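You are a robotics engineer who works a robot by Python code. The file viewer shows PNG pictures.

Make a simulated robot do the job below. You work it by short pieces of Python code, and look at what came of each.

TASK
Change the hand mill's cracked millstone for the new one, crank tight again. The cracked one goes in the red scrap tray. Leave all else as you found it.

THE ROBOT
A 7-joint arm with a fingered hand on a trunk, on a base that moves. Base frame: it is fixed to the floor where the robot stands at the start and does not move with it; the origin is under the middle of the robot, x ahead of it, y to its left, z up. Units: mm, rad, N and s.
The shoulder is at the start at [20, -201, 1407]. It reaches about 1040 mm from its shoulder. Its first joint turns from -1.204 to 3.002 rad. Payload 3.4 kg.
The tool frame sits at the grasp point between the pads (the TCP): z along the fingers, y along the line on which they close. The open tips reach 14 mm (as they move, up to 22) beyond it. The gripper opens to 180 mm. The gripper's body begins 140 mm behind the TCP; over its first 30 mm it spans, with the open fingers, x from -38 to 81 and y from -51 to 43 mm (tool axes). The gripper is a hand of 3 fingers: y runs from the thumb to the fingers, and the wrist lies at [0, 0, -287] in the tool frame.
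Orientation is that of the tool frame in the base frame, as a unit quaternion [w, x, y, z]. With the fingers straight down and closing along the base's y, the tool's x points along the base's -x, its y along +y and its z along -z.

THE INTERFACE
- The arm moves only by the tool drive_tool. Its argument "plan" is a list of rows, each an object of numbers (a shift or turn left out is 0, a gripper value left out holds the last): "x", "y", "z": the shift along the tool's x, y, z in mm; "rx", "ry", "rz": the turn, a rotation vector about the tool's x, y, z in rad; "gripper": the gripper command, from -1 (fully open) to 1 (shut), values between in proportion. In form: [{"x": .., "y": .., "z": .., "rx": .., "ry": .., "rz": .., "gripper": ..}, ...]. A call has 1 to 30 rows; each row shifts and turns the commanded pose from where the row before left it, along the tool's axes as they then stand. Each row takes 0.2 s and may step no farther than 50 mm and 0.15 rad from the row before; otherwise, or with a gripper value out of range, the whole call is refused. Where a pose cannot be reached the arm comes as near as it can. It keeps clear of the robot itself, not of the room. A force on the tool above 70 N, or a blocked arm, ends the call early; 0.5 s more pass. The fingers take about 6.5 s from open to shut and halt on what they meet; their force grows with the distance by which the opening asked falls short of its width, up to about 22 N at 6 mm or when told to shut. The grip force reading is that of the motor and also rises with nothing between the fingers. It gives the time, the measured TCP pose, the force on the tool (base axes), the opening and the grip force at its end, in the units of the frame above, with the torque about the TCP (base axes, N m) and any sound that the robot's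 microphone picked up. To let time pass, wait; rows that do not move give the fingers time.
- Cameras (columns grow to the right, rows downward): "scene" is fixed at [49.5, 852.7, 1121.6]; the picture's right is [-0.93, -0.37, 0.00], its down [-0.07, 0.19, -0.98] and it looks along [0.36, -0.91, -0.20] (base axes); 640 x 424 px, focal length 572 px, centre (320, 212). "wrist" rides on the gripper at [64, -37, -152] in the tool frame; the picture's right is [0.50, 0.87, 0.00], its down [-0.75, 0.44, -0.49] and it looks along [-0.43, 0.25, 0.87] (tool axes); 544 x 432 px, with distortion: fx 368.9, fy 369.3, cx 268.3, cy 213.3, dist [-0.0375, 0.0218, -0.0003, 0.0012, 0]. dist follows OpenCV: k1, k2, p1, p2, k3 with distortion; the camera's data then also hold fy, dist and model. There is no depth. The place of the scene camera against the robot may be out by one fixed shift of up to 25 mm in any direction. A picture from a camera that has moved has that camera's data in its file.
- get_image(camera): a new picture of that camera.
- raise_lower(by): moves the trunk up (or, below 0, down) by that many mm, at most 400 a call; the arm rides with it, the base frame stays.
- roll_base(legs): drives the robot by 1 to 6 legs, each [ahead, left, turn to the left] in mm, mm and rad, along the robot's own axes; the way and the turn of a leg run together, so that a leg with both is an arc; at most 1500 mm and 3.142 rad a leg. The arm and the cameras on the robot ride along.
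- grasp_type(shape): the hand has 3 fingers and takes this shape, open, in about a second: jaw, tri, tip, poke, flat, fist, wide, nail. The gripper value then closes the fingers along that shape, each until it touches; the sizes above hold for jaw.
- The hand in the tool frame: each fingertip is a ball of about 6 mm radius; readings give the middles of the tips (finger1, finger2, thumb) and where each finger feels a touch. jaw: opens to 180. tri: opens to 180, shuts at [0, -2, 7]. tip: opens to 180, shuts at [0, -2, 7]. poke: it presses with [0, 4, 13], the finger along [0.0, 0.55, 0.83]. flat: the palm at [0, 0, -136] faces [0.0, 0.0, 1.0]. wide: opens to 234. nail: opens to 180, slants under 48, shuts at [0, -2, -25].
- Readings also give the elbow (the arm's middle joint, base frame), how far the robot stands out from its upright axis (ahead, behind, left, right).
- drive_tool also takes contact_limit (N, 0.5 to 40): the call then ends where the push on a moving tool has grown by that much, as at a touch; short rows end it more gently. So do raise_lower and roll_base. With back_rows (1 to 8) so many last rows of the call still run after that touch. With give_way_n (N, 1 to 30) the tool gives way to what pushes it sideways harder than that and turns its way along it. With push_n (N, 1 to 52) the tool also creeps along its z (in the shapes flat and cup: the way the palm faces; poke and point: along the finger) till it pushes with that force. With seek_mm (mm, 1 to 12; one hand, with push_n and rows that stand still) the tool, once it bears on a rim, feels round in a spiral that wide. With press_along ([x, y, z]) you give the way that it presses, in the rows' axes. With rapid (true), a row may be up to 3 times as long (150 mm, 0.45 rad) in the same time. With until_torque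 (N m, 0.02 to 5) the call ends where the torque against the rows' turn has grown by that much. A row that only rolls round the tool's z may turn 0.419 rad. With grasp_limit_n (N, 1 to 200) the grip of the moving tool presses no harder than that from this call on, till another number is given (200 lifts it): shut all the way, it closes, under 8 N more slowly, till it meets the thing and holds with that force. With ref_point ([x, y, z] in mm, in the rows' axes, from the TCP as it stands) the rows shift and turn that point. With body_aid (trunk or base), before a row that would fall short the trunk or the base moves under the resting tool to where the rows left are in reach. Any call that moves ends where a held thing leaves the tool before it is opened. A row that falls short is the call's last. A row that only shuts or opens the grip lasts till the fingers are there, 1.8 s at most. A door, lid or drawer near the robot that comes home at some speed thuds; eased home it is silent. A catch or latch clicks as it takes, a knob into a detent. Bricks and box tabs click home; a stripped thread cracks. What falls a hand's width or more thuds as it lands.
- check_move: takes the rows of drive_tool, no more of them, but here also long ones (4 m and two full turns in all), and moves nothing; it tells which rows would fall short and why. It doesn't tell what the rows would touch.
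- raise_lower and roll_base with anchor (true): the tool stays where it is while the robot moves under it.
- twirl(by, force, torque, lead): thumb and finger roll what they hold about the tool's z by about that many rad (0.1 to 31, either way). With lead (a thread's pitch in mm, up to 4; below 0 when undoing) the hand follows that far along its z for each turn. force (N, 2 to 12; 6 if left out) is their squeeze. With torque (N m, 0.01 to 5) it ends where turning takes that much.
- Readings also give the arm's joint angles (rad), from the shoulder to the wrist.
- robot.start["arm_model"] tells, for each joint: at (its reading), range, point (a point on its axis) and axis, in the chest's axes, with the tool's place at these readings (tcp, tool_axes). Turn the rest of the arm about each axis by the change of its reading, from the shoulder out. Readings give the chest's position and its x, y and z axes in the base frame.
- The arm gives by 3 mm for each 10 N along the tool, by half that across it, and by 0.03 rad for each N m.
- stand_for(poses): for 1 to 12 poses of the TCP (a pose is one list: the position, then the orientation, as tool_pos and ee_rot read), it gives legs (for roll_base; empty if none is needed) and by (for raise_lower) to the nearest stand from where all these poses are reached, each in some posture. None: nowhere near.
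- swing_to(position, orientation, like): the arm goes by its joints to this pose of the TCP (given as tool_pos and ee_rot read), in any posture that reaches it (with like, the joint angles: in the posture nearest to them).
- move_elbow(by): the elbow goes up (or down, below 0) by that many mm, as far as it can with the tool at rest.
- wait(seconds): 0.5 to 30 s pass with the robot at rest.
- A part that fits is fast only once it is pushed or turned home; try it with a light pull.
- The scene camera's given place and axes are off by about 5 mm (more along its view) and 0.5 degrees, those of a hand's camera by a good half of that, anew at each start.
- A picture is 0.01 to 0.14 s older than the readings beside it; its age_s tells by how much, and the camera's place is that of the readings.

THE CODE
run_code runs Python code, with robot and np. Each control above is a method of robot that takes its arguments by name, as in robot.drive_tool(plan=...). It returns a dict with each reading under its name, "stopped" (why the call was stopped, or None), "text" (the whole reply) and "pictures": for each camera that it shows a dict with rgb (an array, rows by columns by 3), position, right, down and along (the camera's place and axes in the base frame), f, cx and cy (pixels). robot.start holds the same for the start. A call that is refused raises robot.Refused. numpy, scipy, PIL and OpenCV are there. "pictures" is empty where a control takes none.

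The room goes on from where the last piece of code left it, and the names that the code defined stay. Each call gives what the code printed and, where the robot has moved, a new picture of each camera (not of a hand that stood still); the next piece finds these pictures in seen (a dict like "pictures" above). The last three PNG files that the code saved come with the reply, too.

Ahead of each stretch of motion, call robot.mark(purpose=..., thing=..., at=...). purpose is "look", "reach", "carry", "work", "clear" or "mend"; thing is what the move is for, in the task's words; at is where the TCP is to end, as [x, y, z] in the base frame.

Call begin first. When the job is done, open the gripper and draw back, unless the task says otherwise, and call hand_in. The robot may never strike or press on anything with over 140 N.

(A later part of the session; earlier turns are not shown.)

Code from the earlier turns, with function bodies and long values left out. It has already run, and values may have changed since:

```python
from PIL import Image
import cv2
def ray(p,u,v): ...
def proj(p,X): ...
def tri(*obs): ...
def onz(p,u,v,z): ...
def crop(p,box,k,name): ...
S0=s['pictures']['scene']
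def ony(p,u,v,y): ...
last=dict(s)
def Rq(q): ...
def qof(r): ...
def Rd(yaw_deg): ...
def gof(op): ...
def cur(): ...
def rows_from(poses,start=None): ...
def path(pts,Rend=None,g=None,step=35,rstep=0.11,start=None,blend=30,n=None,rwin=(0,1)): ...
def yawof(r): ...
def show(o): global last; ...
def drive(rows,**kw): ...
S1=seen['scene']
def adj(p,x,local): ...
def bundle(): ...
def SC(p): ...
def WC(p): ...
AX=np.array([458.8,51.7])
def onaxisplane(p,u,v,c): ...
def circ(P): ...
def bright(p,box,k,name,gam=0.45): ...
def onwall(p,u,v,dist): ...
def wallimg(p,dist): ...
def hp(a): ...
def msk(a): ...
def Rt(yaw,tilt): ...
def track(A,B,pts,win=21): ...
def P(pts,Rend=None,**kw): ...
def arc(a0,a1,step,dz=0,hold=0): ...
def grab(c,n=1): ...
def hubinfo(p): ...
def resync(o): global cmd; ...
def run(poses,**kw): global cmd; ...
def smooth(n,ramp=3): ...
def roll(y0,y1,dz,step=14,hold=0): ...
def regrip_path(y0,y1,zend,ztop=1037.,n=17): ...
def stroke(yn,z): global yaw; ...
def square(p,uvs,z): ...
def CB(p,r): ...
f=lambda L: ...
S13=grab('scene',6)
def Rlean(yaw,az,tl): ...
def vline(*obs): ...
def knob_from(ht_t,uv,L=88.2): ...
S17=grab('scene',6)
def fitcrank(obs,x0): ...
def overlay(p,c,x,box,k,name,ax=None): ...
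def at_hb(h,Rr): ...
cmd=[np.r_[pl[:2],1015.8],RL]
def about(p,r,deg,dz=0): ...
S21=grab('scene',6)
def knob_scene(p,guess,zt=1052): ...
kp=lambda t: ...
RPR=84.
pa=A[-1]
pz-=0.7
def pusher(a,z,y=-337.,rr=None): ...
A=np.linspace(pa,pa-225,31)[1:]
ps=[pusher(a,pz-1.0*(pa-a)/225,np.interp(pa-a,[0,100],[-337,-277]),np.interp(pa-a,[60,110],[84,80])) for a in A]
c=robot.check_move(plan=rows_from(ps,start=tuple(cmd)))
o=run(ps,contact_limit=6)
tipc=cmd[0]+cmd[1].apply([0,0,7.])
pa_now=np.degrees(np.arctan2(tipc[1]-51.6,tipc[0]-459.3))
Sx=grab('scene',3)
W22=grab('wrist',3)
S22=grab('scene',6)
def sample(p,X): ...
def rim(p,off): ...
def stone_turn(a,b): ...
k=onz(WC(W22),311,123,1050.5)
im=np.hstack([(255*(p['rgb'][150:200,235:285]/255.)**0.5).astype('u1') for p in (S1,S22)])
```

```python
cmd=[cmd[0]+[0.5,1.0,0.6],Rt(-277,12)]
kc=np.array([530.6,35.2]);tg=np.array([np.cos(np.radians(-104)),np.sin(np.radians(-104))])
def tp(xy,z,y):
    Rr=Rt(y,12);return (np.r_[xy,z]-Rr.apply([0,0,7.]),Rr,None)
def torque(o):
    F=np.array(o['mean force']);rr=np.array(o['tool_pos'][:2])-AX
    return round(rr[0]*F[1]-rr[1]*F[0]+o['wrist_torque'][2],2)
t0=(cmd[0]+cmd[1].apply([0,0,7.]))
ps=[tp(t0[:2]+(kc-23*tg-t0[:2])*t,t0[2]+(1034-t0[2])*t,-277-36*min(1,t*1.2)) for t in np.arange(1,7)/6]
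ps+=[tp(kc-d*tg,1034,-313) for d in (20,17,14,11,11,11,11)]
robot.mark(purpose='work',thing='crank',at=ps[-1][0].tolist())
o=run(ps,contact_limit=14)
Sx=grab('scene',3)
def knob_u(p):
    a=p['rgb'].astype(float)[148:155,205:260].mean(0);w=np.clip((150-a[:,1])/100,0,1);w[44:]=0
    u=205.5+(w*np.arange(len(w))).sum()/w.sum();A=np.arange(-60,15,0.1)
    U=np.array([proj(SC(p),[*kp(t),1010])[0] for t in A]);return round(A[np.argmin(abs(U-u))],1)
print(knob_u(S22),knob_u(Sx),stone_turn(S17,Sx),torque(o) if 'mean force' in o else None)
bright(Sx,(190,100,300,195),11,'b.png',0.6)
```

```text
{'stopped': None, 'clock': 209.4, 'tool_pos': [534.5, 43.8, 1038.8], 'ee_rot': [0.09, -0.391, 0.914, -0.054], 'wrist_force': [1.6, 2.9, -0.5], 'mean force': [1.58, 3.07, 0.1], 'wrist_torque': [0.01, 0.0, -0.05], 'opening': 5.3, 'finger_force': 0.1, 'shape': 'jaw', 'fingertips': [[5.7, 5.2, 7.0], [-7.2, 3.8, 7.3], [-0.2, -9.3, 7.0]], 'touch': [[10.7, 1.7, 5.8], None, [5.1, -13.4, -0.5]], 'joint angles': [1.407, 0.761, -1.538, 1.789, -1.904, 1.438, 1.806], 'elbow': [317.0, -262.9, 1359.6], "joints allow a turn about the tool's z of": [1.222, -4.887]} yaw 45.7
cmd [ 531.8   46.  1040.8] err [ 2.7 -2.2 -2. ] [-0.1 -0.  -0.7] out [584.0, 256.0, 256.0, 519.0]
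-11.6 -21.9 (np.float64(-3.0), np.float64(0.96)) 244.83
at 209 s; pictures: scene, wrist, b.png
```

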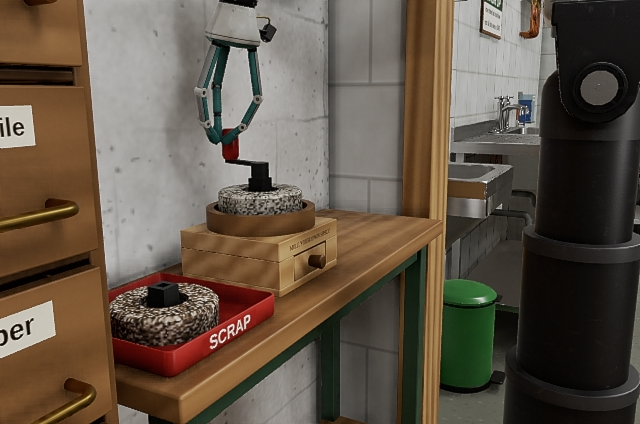

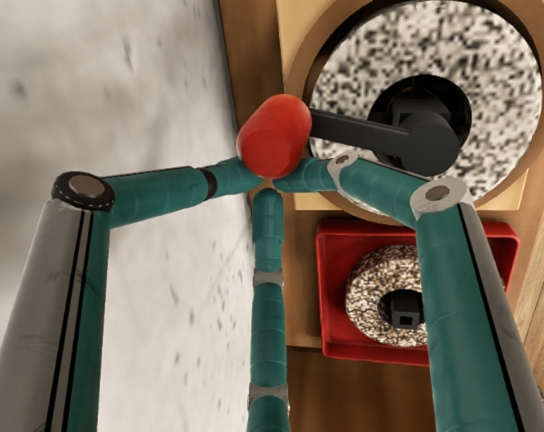

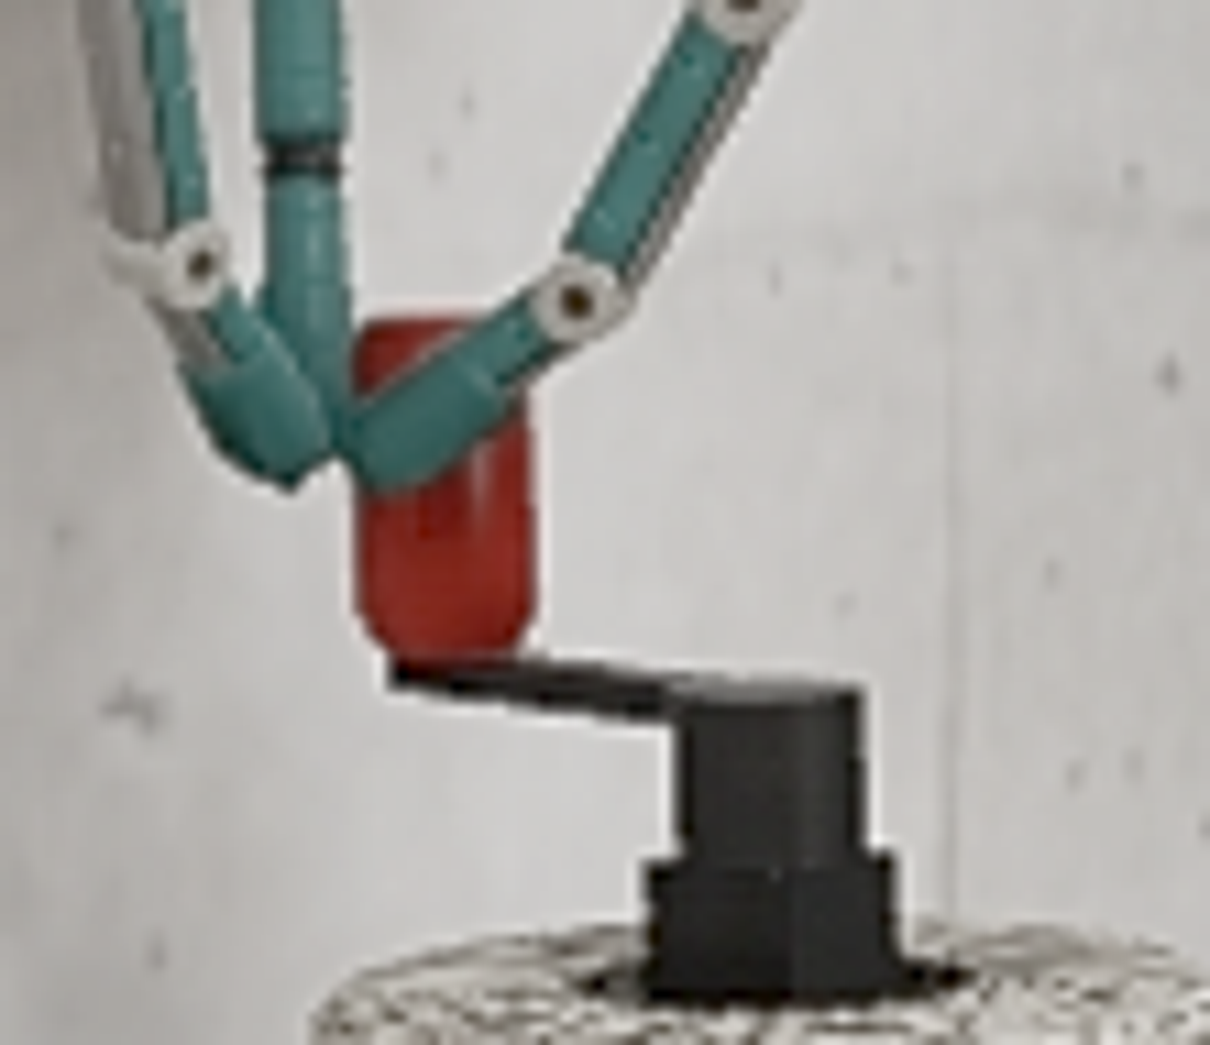

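```python
def torque(o):
    F=np.array(o.get('mean force',o['wrist_force']));rr=(np.array(o['tool_pos'][:2])-AX)/1000
    return round(rr[0]*F[1]-rr[1]*F[0]+o['wrist_torque'][2],2)
t0=(cmd[0]+cmd[1].apply([0,0,7.]));pa=np.degrees(np.arctan2(t0[1]-51.6,t0[0]-459.3));py=-313.
curve=[]
def tighten(d,lim=12):
    global pa,py
    ps=[pusher(pa-d*t,1034,py-d*t,75) for t in (0.25,0.5,0.75,1,1,1,1)]
    robot.mark(purpose='work',thing='crank',at=ps[-1][0].tolist())
    o=run(ps,contact_limit=lim);pa-=d;py-=d
    Sx=grab('scene',2);curve.append((round(pa,1),torque(o),stone_turn(S17,Sx)));print('>>>',curve[-1])
    return o,Sx
for i in range(4):
    o,Sx=tighten(9)
    if o['stopped'] or curve[-1][1]>0.6 or curve[-1][2][0]<-10 or any('sound' in k or 'crack' in k for k in o): break
bright(Sx,(190,100,300,195),11,'b.png',0.6)
```

```text
{'stopped': None, 'clock': 211.0, 'tool_pos': [532.5, 31.7, 1040.3], 'ee_rot': [0.093, -0.32, 0.942, -0.045], 'wrist_force': [0.7, 4.3, -0.2], 'mean force': [1.42, 3.96, 0.35], 'wrist_torque': [0.04, 0.05, 0.0], 'opening': 6.3, 'finger_force': 0.1, 'shape': 'jaw', 'fingertips': [[7.3, 5.0, 6.9], [-7.2, 3.8, 7.3], [-0.2, -9.3, 7.0]], 'touch': [[11.4, 2.2, 6.2], None, [4.9, -12.5, -1.8]], 'joint angles': [1.401, 0.789, -1.534, 1.798, -1.899, 1.431, 1.943], 'elbow': [307.4, -271.2, 1360.0], "joints allow a turn about the tool's z of": [1.047, -4.887]} yaw 36.9
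cmd [ 530.8   34.4 1040.8] err [ 1.7 -2.7 -0.5] [ 0.1  0.1 -0.5] out [582.0, 256.0, 256.0, 528.0]
>>> (np.float64(-13.4), np.float64(0.32), (np.float64(-3.25), np.float64(0.95)))
{'stopped': None, 'clock': 212.9, 'tool_pos': [529.5, 22.1, 1039.3], 'ee_rot': [0.097, -0.245, 0.964, -0.038], 'wrist_force': [2.0, 5.6, 1.2], 'mean force': [1.56, 5.3, 0.6], 'wrist_torque': [0.07, 0.01, -0.04], 'opening': 5.5, 'finger_force': 0.0, 'shape': 'jaw', 'fingertips': [[7.9, 5.7, 7.8], [-7.2, 3.8, 7.3], [-0.2, -9.3, 7.0]], 'touch': [[11.0, 2.0, 4.9], None, [5.6, -12.0, -1.3]], 'joint angles': [1.386, 0.82, -1.515, 1.815, -1.906, 1.431, 2.082], 'elbow': [300.3, -281.7, 1359.6], "joints allow a turn about the tool's z of": [0.873, -5.061]} yaw 27.9
cmd [ 527.2   23.2 1040.8] err [ 2.3 -1.1 -1.5] [ 0.1  0.  -0.5] out [578.0, 256.0, 256.0, 537.0]
>>> (np.float64(-22.4), np.float64(0.38), (np.float64(-3.5), np.float64(0.96)))
{'stopped': None, 'clock': 214.5, 'tool_pos': [525.2, 12.9, 1040.9], 'ee_rot': [0.102, -0.168, 0.98, -0.031], 'wrist_force': [4.2, 6.6, 2.2], 'mean force': [3.08, 6.09, 1.75], 'wrist_torque': [0.05, 0.05, -0.04], 'opening': 5.7, 'finger_force': 0.0, 'shape': 'jaw', 'fingertips': [[7.9, 5.7, 7.8], [-7.2, 3.8, 7.3], [-0.2, -9.3, 7.0]], 'touch': [[10.9, 1.8, 4.6], None, [5.2, -11.6, -1.4]], 'joint angles': [1.368, 0.85, -1.497, 1.838, -1.915, 1.436, 2.231], 'elbow': [290.3, -289.3, 1354.9], "joints allow a turn about the tool's z of": [0.873, -5.236]} yaw 18.9
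cmd [ 521.9   12.7 1040.8] err [3.3 0.2 0.1] [ 0.  -0.2 -0.5] out [572.0, 256.0, 256.0, 546.0]
>>> (np.float64(-31.4), np.float64(0.48), (np.float64(-3.75), np.float64(0.96)))
{'stopped': None, 'clock': 216.1, 'tool_pos': [517.2, 4.1, 1040.0], 'ee_rot': [0.104, -0.091, 0.99, -0.022], 'wrist_force': [5.5, 6.2, 0.6], 'mean force': [5.17, 6.79, 0.62], 'wrist_torque': [0.07, 0.01, -0.08], 'opening': 4.9, 'finger_force': 0.1, 'shape': 'jaw', 'fingertips': [[8.2, 5.6, 7.5], [-7.2, 3.8, 7.3], [-0.2, -9.3, 7.0]], 'touch': [[10.8, 2.5, 4.3], None, [4.0, -11.9, -0.6]], 'joint angles': [1.353, 0.881, -1.477, 1.864, -1.92, 1.44, 2.379], 'elbow': [283.8, -298.3, 1354.1], "joints allow a turn about the tool's z of": [0.698, -5.411]} yaw 10.1
cmd [ 514.9    3.1 1040.8] err [ 2.3  1.  -0.8] [ 0.1 -0.2 -0.5] out [566.0, 256.0, 256.0, 555.0]
>>> (np.float64(-40.4), np.float64(0.56), (np.float64(-3.75), np.float64(0.96)))
at 216 s; pictures: scene, wrist, b.png
```

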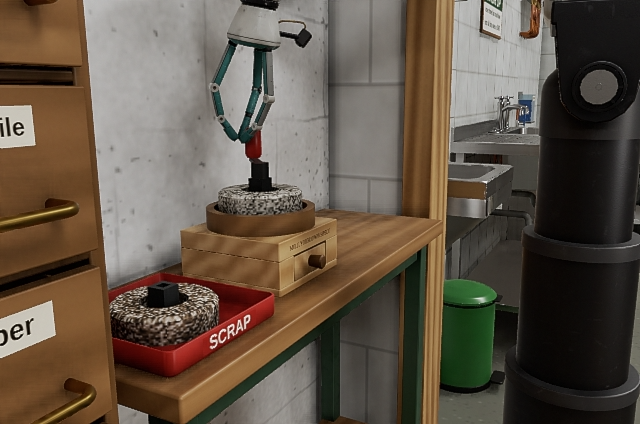

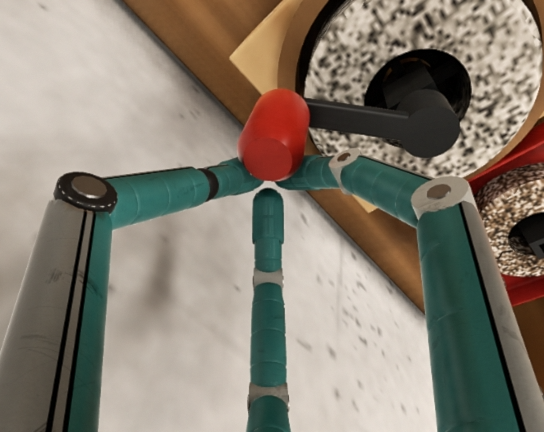

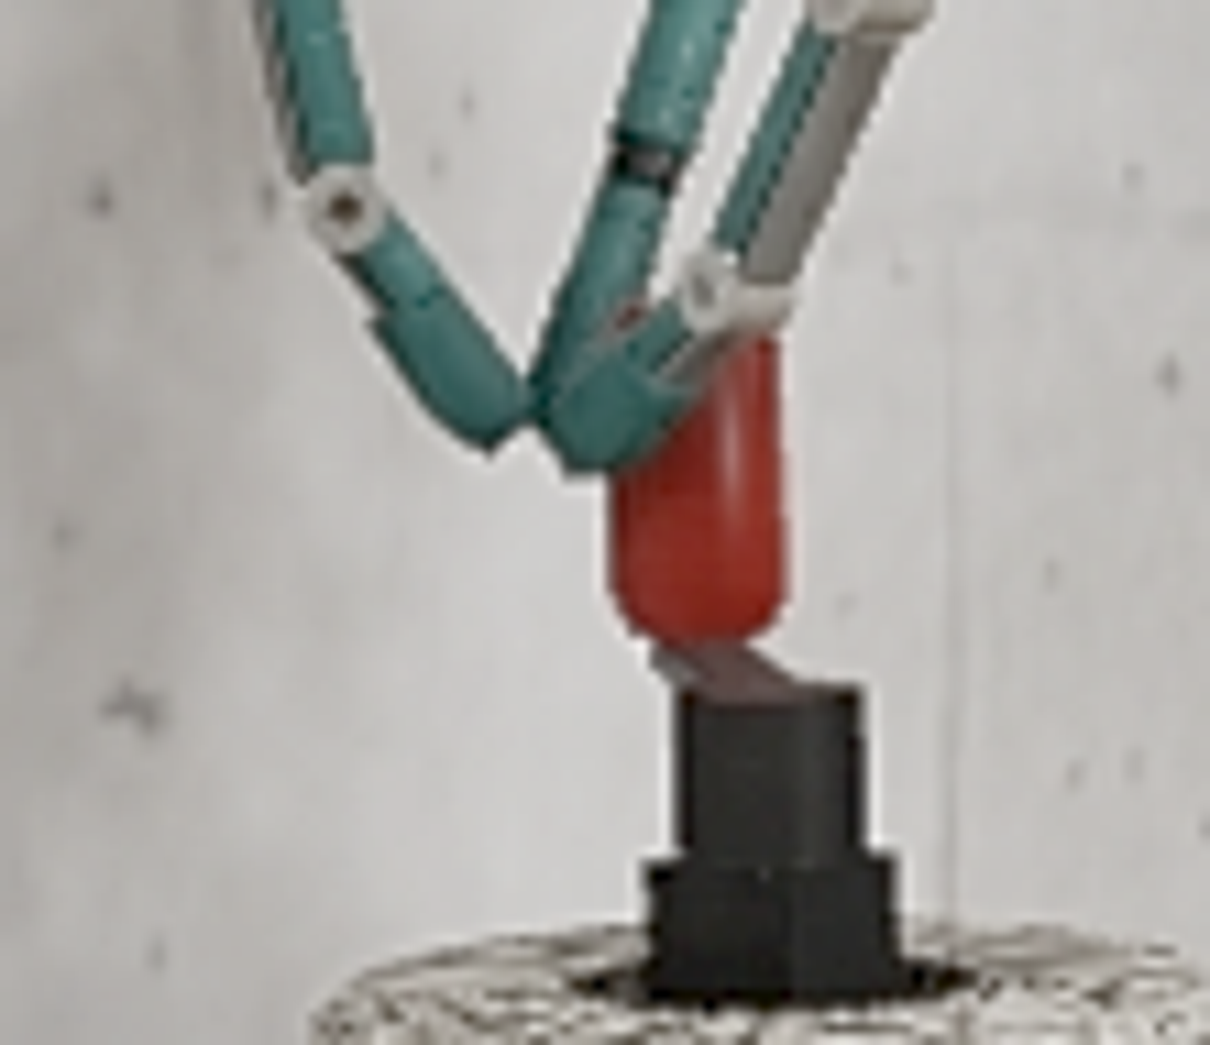

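```python
o,Sx=tighten(10)
print(o['text'])
```

```text
{'stopped': None, 'clock': 217.8, 'tool_pos': [511.8, -4.7, 1040.8], 'ee_rot': [0.106, -0.002, 0.994, -0.012], 'wrist_force': [8.9, 7.6, 0.0], 'mean force': [8.32, 7.69, 0.09], 'wrist_torque': [0.05, -0.03, -0.01], 'opening': 4.2, 'finger_force': 0.1, 'shape': 'jaw', 'fingertips': [[8.2, 5.6, 7.5], [-7.2, 3.8, 7.3], [-0.2, -9.3, 7.0]], 'touch': [[10.6, 2.6, 4.9], None, [4.3, -11.0, -0.8]], 'joint angles': [1.353, 0.915, -1.48, 1.895, -1.92, 1.435, 2.557], 'elbow': [276.7, -307.2, 1355.4], "joints allow a turn about the tool's z of": [0.524, -5.585]} yaw 0.1
cmd [ 505.6   -6.  1040.8] err [ 6.2  1.3 -0. ] [ 0.2 -0.3 -0.7] out [558.0, 256.0, 256.0, 563.0]
>>> (np.float64(-50.4), np.float64(0.87), (np.float64(-4.0), np.float64(0.96)))
clock: 217.8
tool_pos: [511.8, -4.7, 1040.8]
ee_rot: [0.106, -0.002, 0.994, -0.012]
wrist_force: [8.9, 7.6, 0.0]
mean force: [8.32, 7.69, 0.09]
wrist_torque: [0.05, -0.03, -0.01]
opening: 4.2
finger_force: 0.1
shape: jaw
fingertips: [[8.2, 5.6, 7.5], [-7.2, 3.8, 7.3], [-0.2, -9.3, 7.0]]
touch: [[10.6, 2.6, 4.9], -, [4.3, -11.0, -0.8]]
joint angles: [1.353, 0.915, -1.48, 1.895, -1.92, 1.435, 2.557]
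elbow: [276.7, -307.2, 1355.4]
joints allow a turn about the tool's z of: [0.524, -5.585]
trunk travel left (down, up): [-513.0, 29.0]
robot x, y, heading: [-1.5, 185.1, -0.0]
stands out: [558.0, 256.0, 256.0, 563.0]
chest position: [6.9, 176.7, 1407.6]
chest axes: [[1.0, -0.0027, -0.0047], [0.0027, 1.0, 0.002], [0.0047, -0.0021, 1.0]]
at 218 s; pictures: scene, wrist
```

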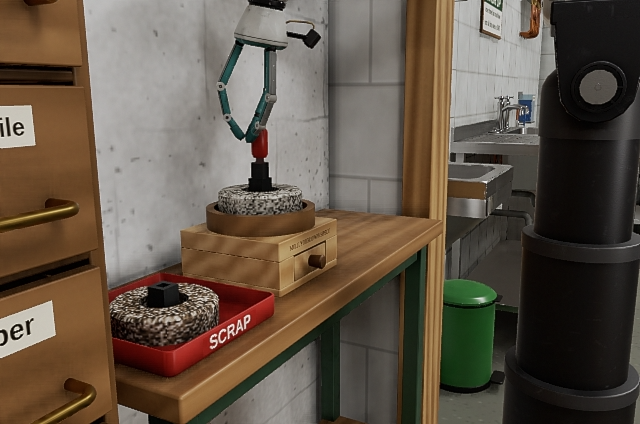

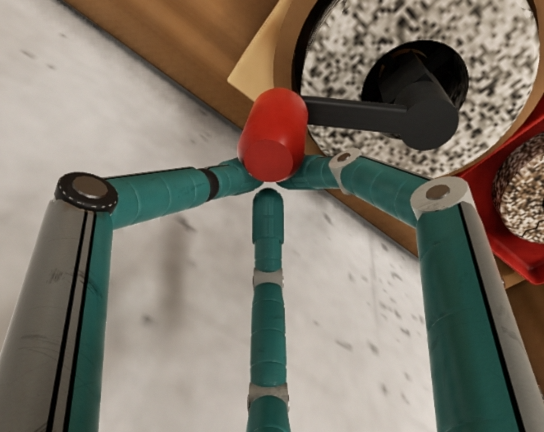

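```python
E=np.array([320.,70,1170])
robot.mark(purpose='clear',thing='crank',at=E.tolist())
ps=[pusher(pa+5,1034,py+3,75),pusher(pa+11,1036,py+5,75)]
b=pusher(pa+16,1085,py,75)[0]
p2=path([b,[b[0]-25,b[1]+5,1125],E],Rd(-350),step=24,blend=25,start=ps[-1][:2],rwin=(0.4,1))
ps+=[(p,r,-1.0 if p[2]>1075 else None) for p,r,g in p2]
ps+=[ps[-1]]*3
c=robot.check_move(plan=rows_from(ps,start=tuple(cmd)));print(len(ps),c['text'])
assert 'every row' in c['text']
o=run(ps)
if o['opening']<170: print(robot.wait(seconds=2.5)['opening'])
Sf=grab('scene',6);print(hubinfo(Sf),stone_turn(S17,Sf),knob_scene(Sx,-63),knob_scene(Sf,-63))
crop(Sf,(90,110,460,400),4,'a.png')
Image.fromarray(np.clip(abs(Sf['rgb'].astype(int)-S0['rgb'])*3,0,255).astype('u1')).resize((1280,848)).save('b.png')
```

```text
19 every row is in reach
fingertips at the last pose, as now bent (base frame): [[313.0, 73.0, 1160.0], [329.0, 75.0, 1161.0], [323.0, 61.0, 1161.0]]
{'stopped': None, 'clock': 221.7, 'tool_pos': [321.1, 69.0, 1167.7], 'ee_rot': [0.0, -0.081, 0.997, 0.001], 'wrist_force': [-0.7, -0.2, 0.1], 'mean force': [0.0, 0.1, 0.33], 'wrist_torque': [-0.01, -0.01, 0.0], 'opening': 179.7, 'finger_force': 0.2, 'shape': 'jaw', 'fingertips': [[82.5, 47.6, 7.0], [-83.7, 47.2, 8.5], [0.1, -96.0, 6.8]], 'joint angles': [1.536, 0.806, -1.377, 2.25, -1.485, 1.719, 2.854], 'elbow': [305.8, -282.2, 1401.5], "joints allow a turn about the tool's z of": [0.175, -5.76]} yaw 9.3
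cmd [ 320.   70. 1170.] err [ 1.1 -1.  -2.3] [ 0.1  0.  -0.7] out [430.0, 256.0, 256.0, 536.0]
(np.float64(260.0), np.float64(18.0), [33, 31, 29, 26, 35, 70, 65, 64, 52, 38, 23, 13, 14, 15]) (np.float64(-3.75), np.float64(0.97)) (np.float64(-64.75), np.float64(261.0), 14) (np.float64(-62.25), np.float64(259.0), 16)
at 222 s; pictures: scene, wrist, a.png, b.png
```

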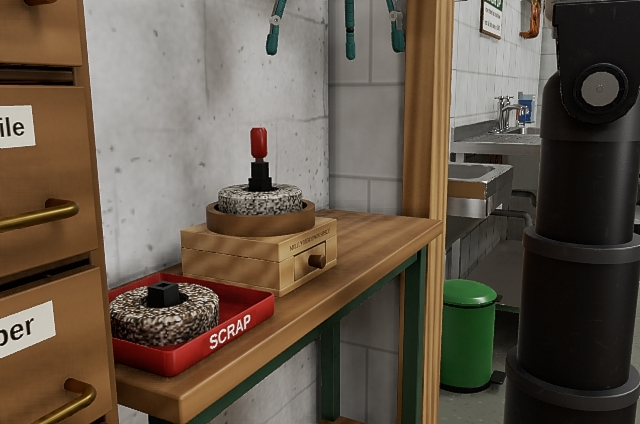

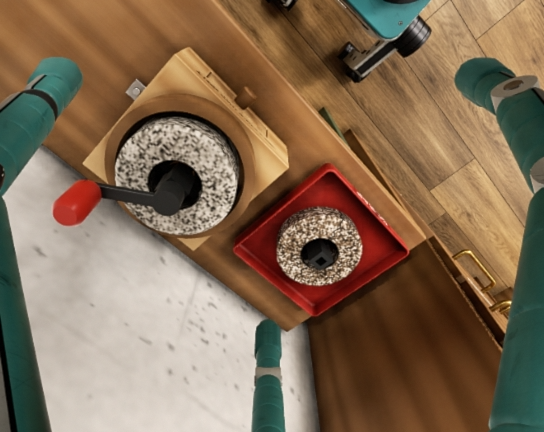

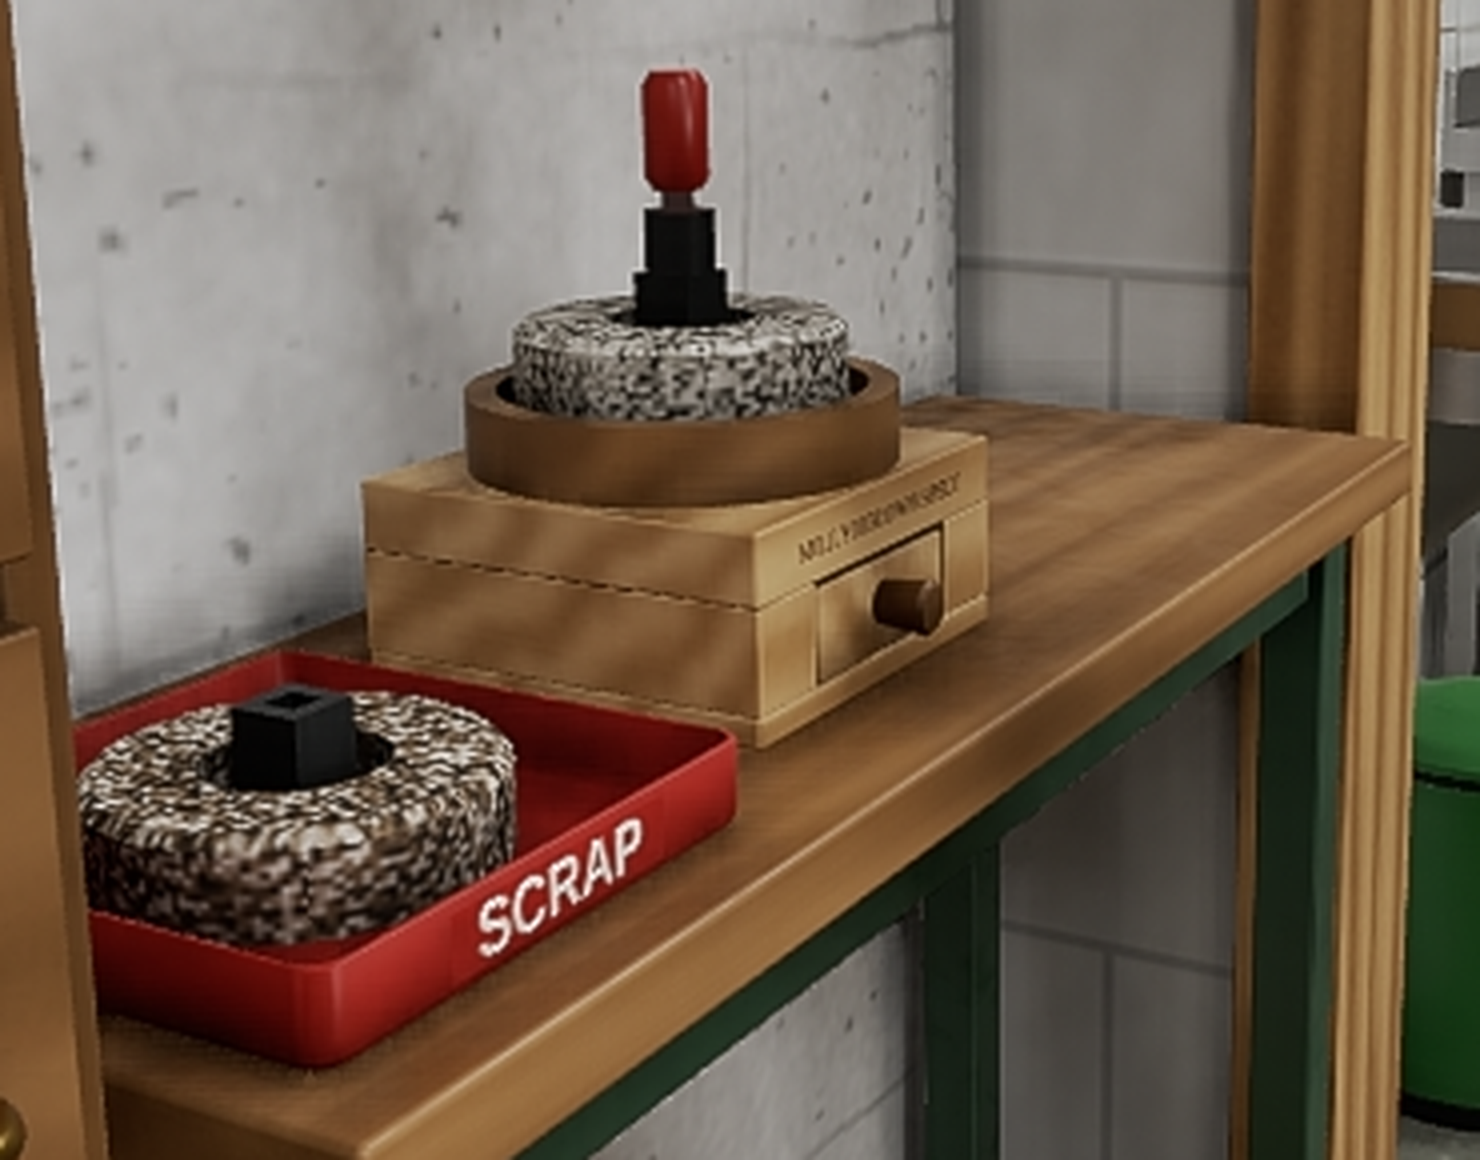

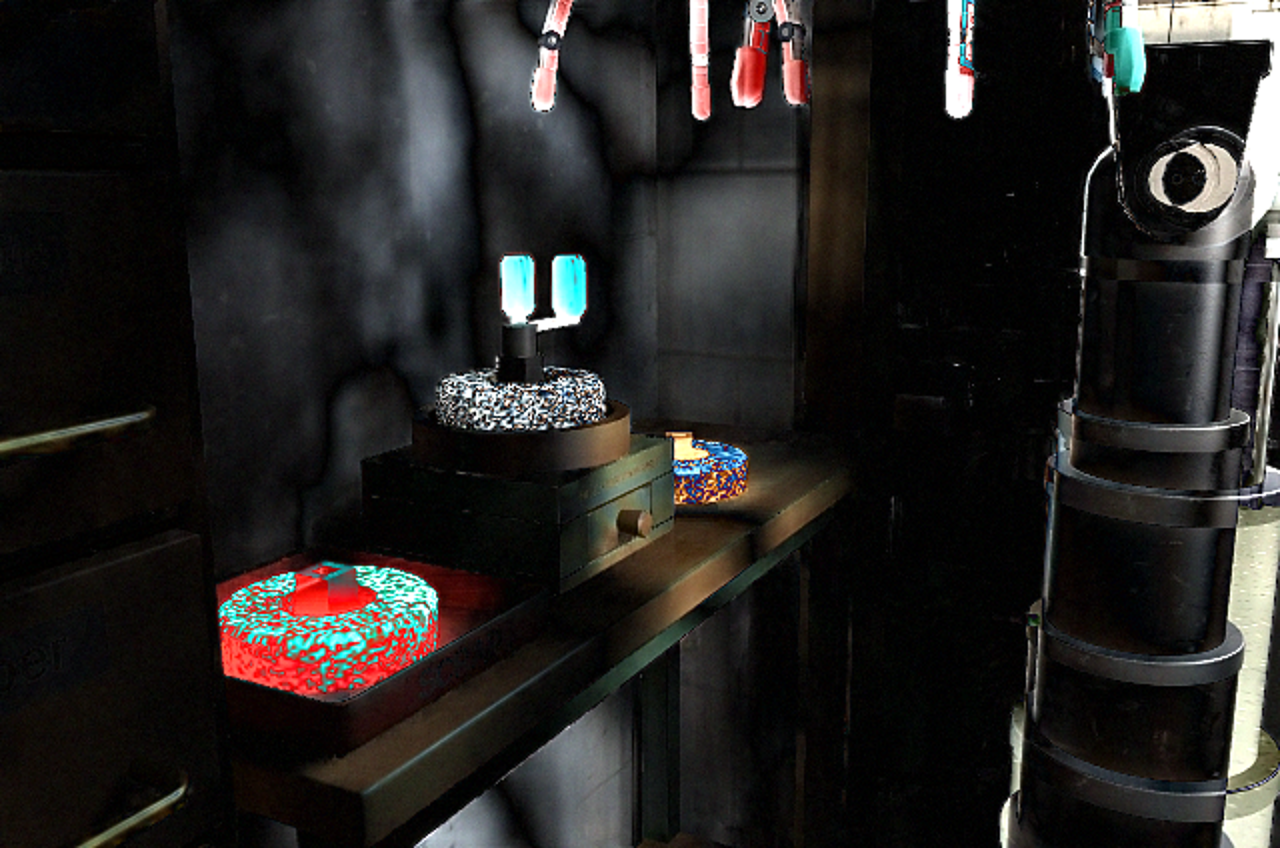

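Request:
hand_in()

```text
Handed in.
```

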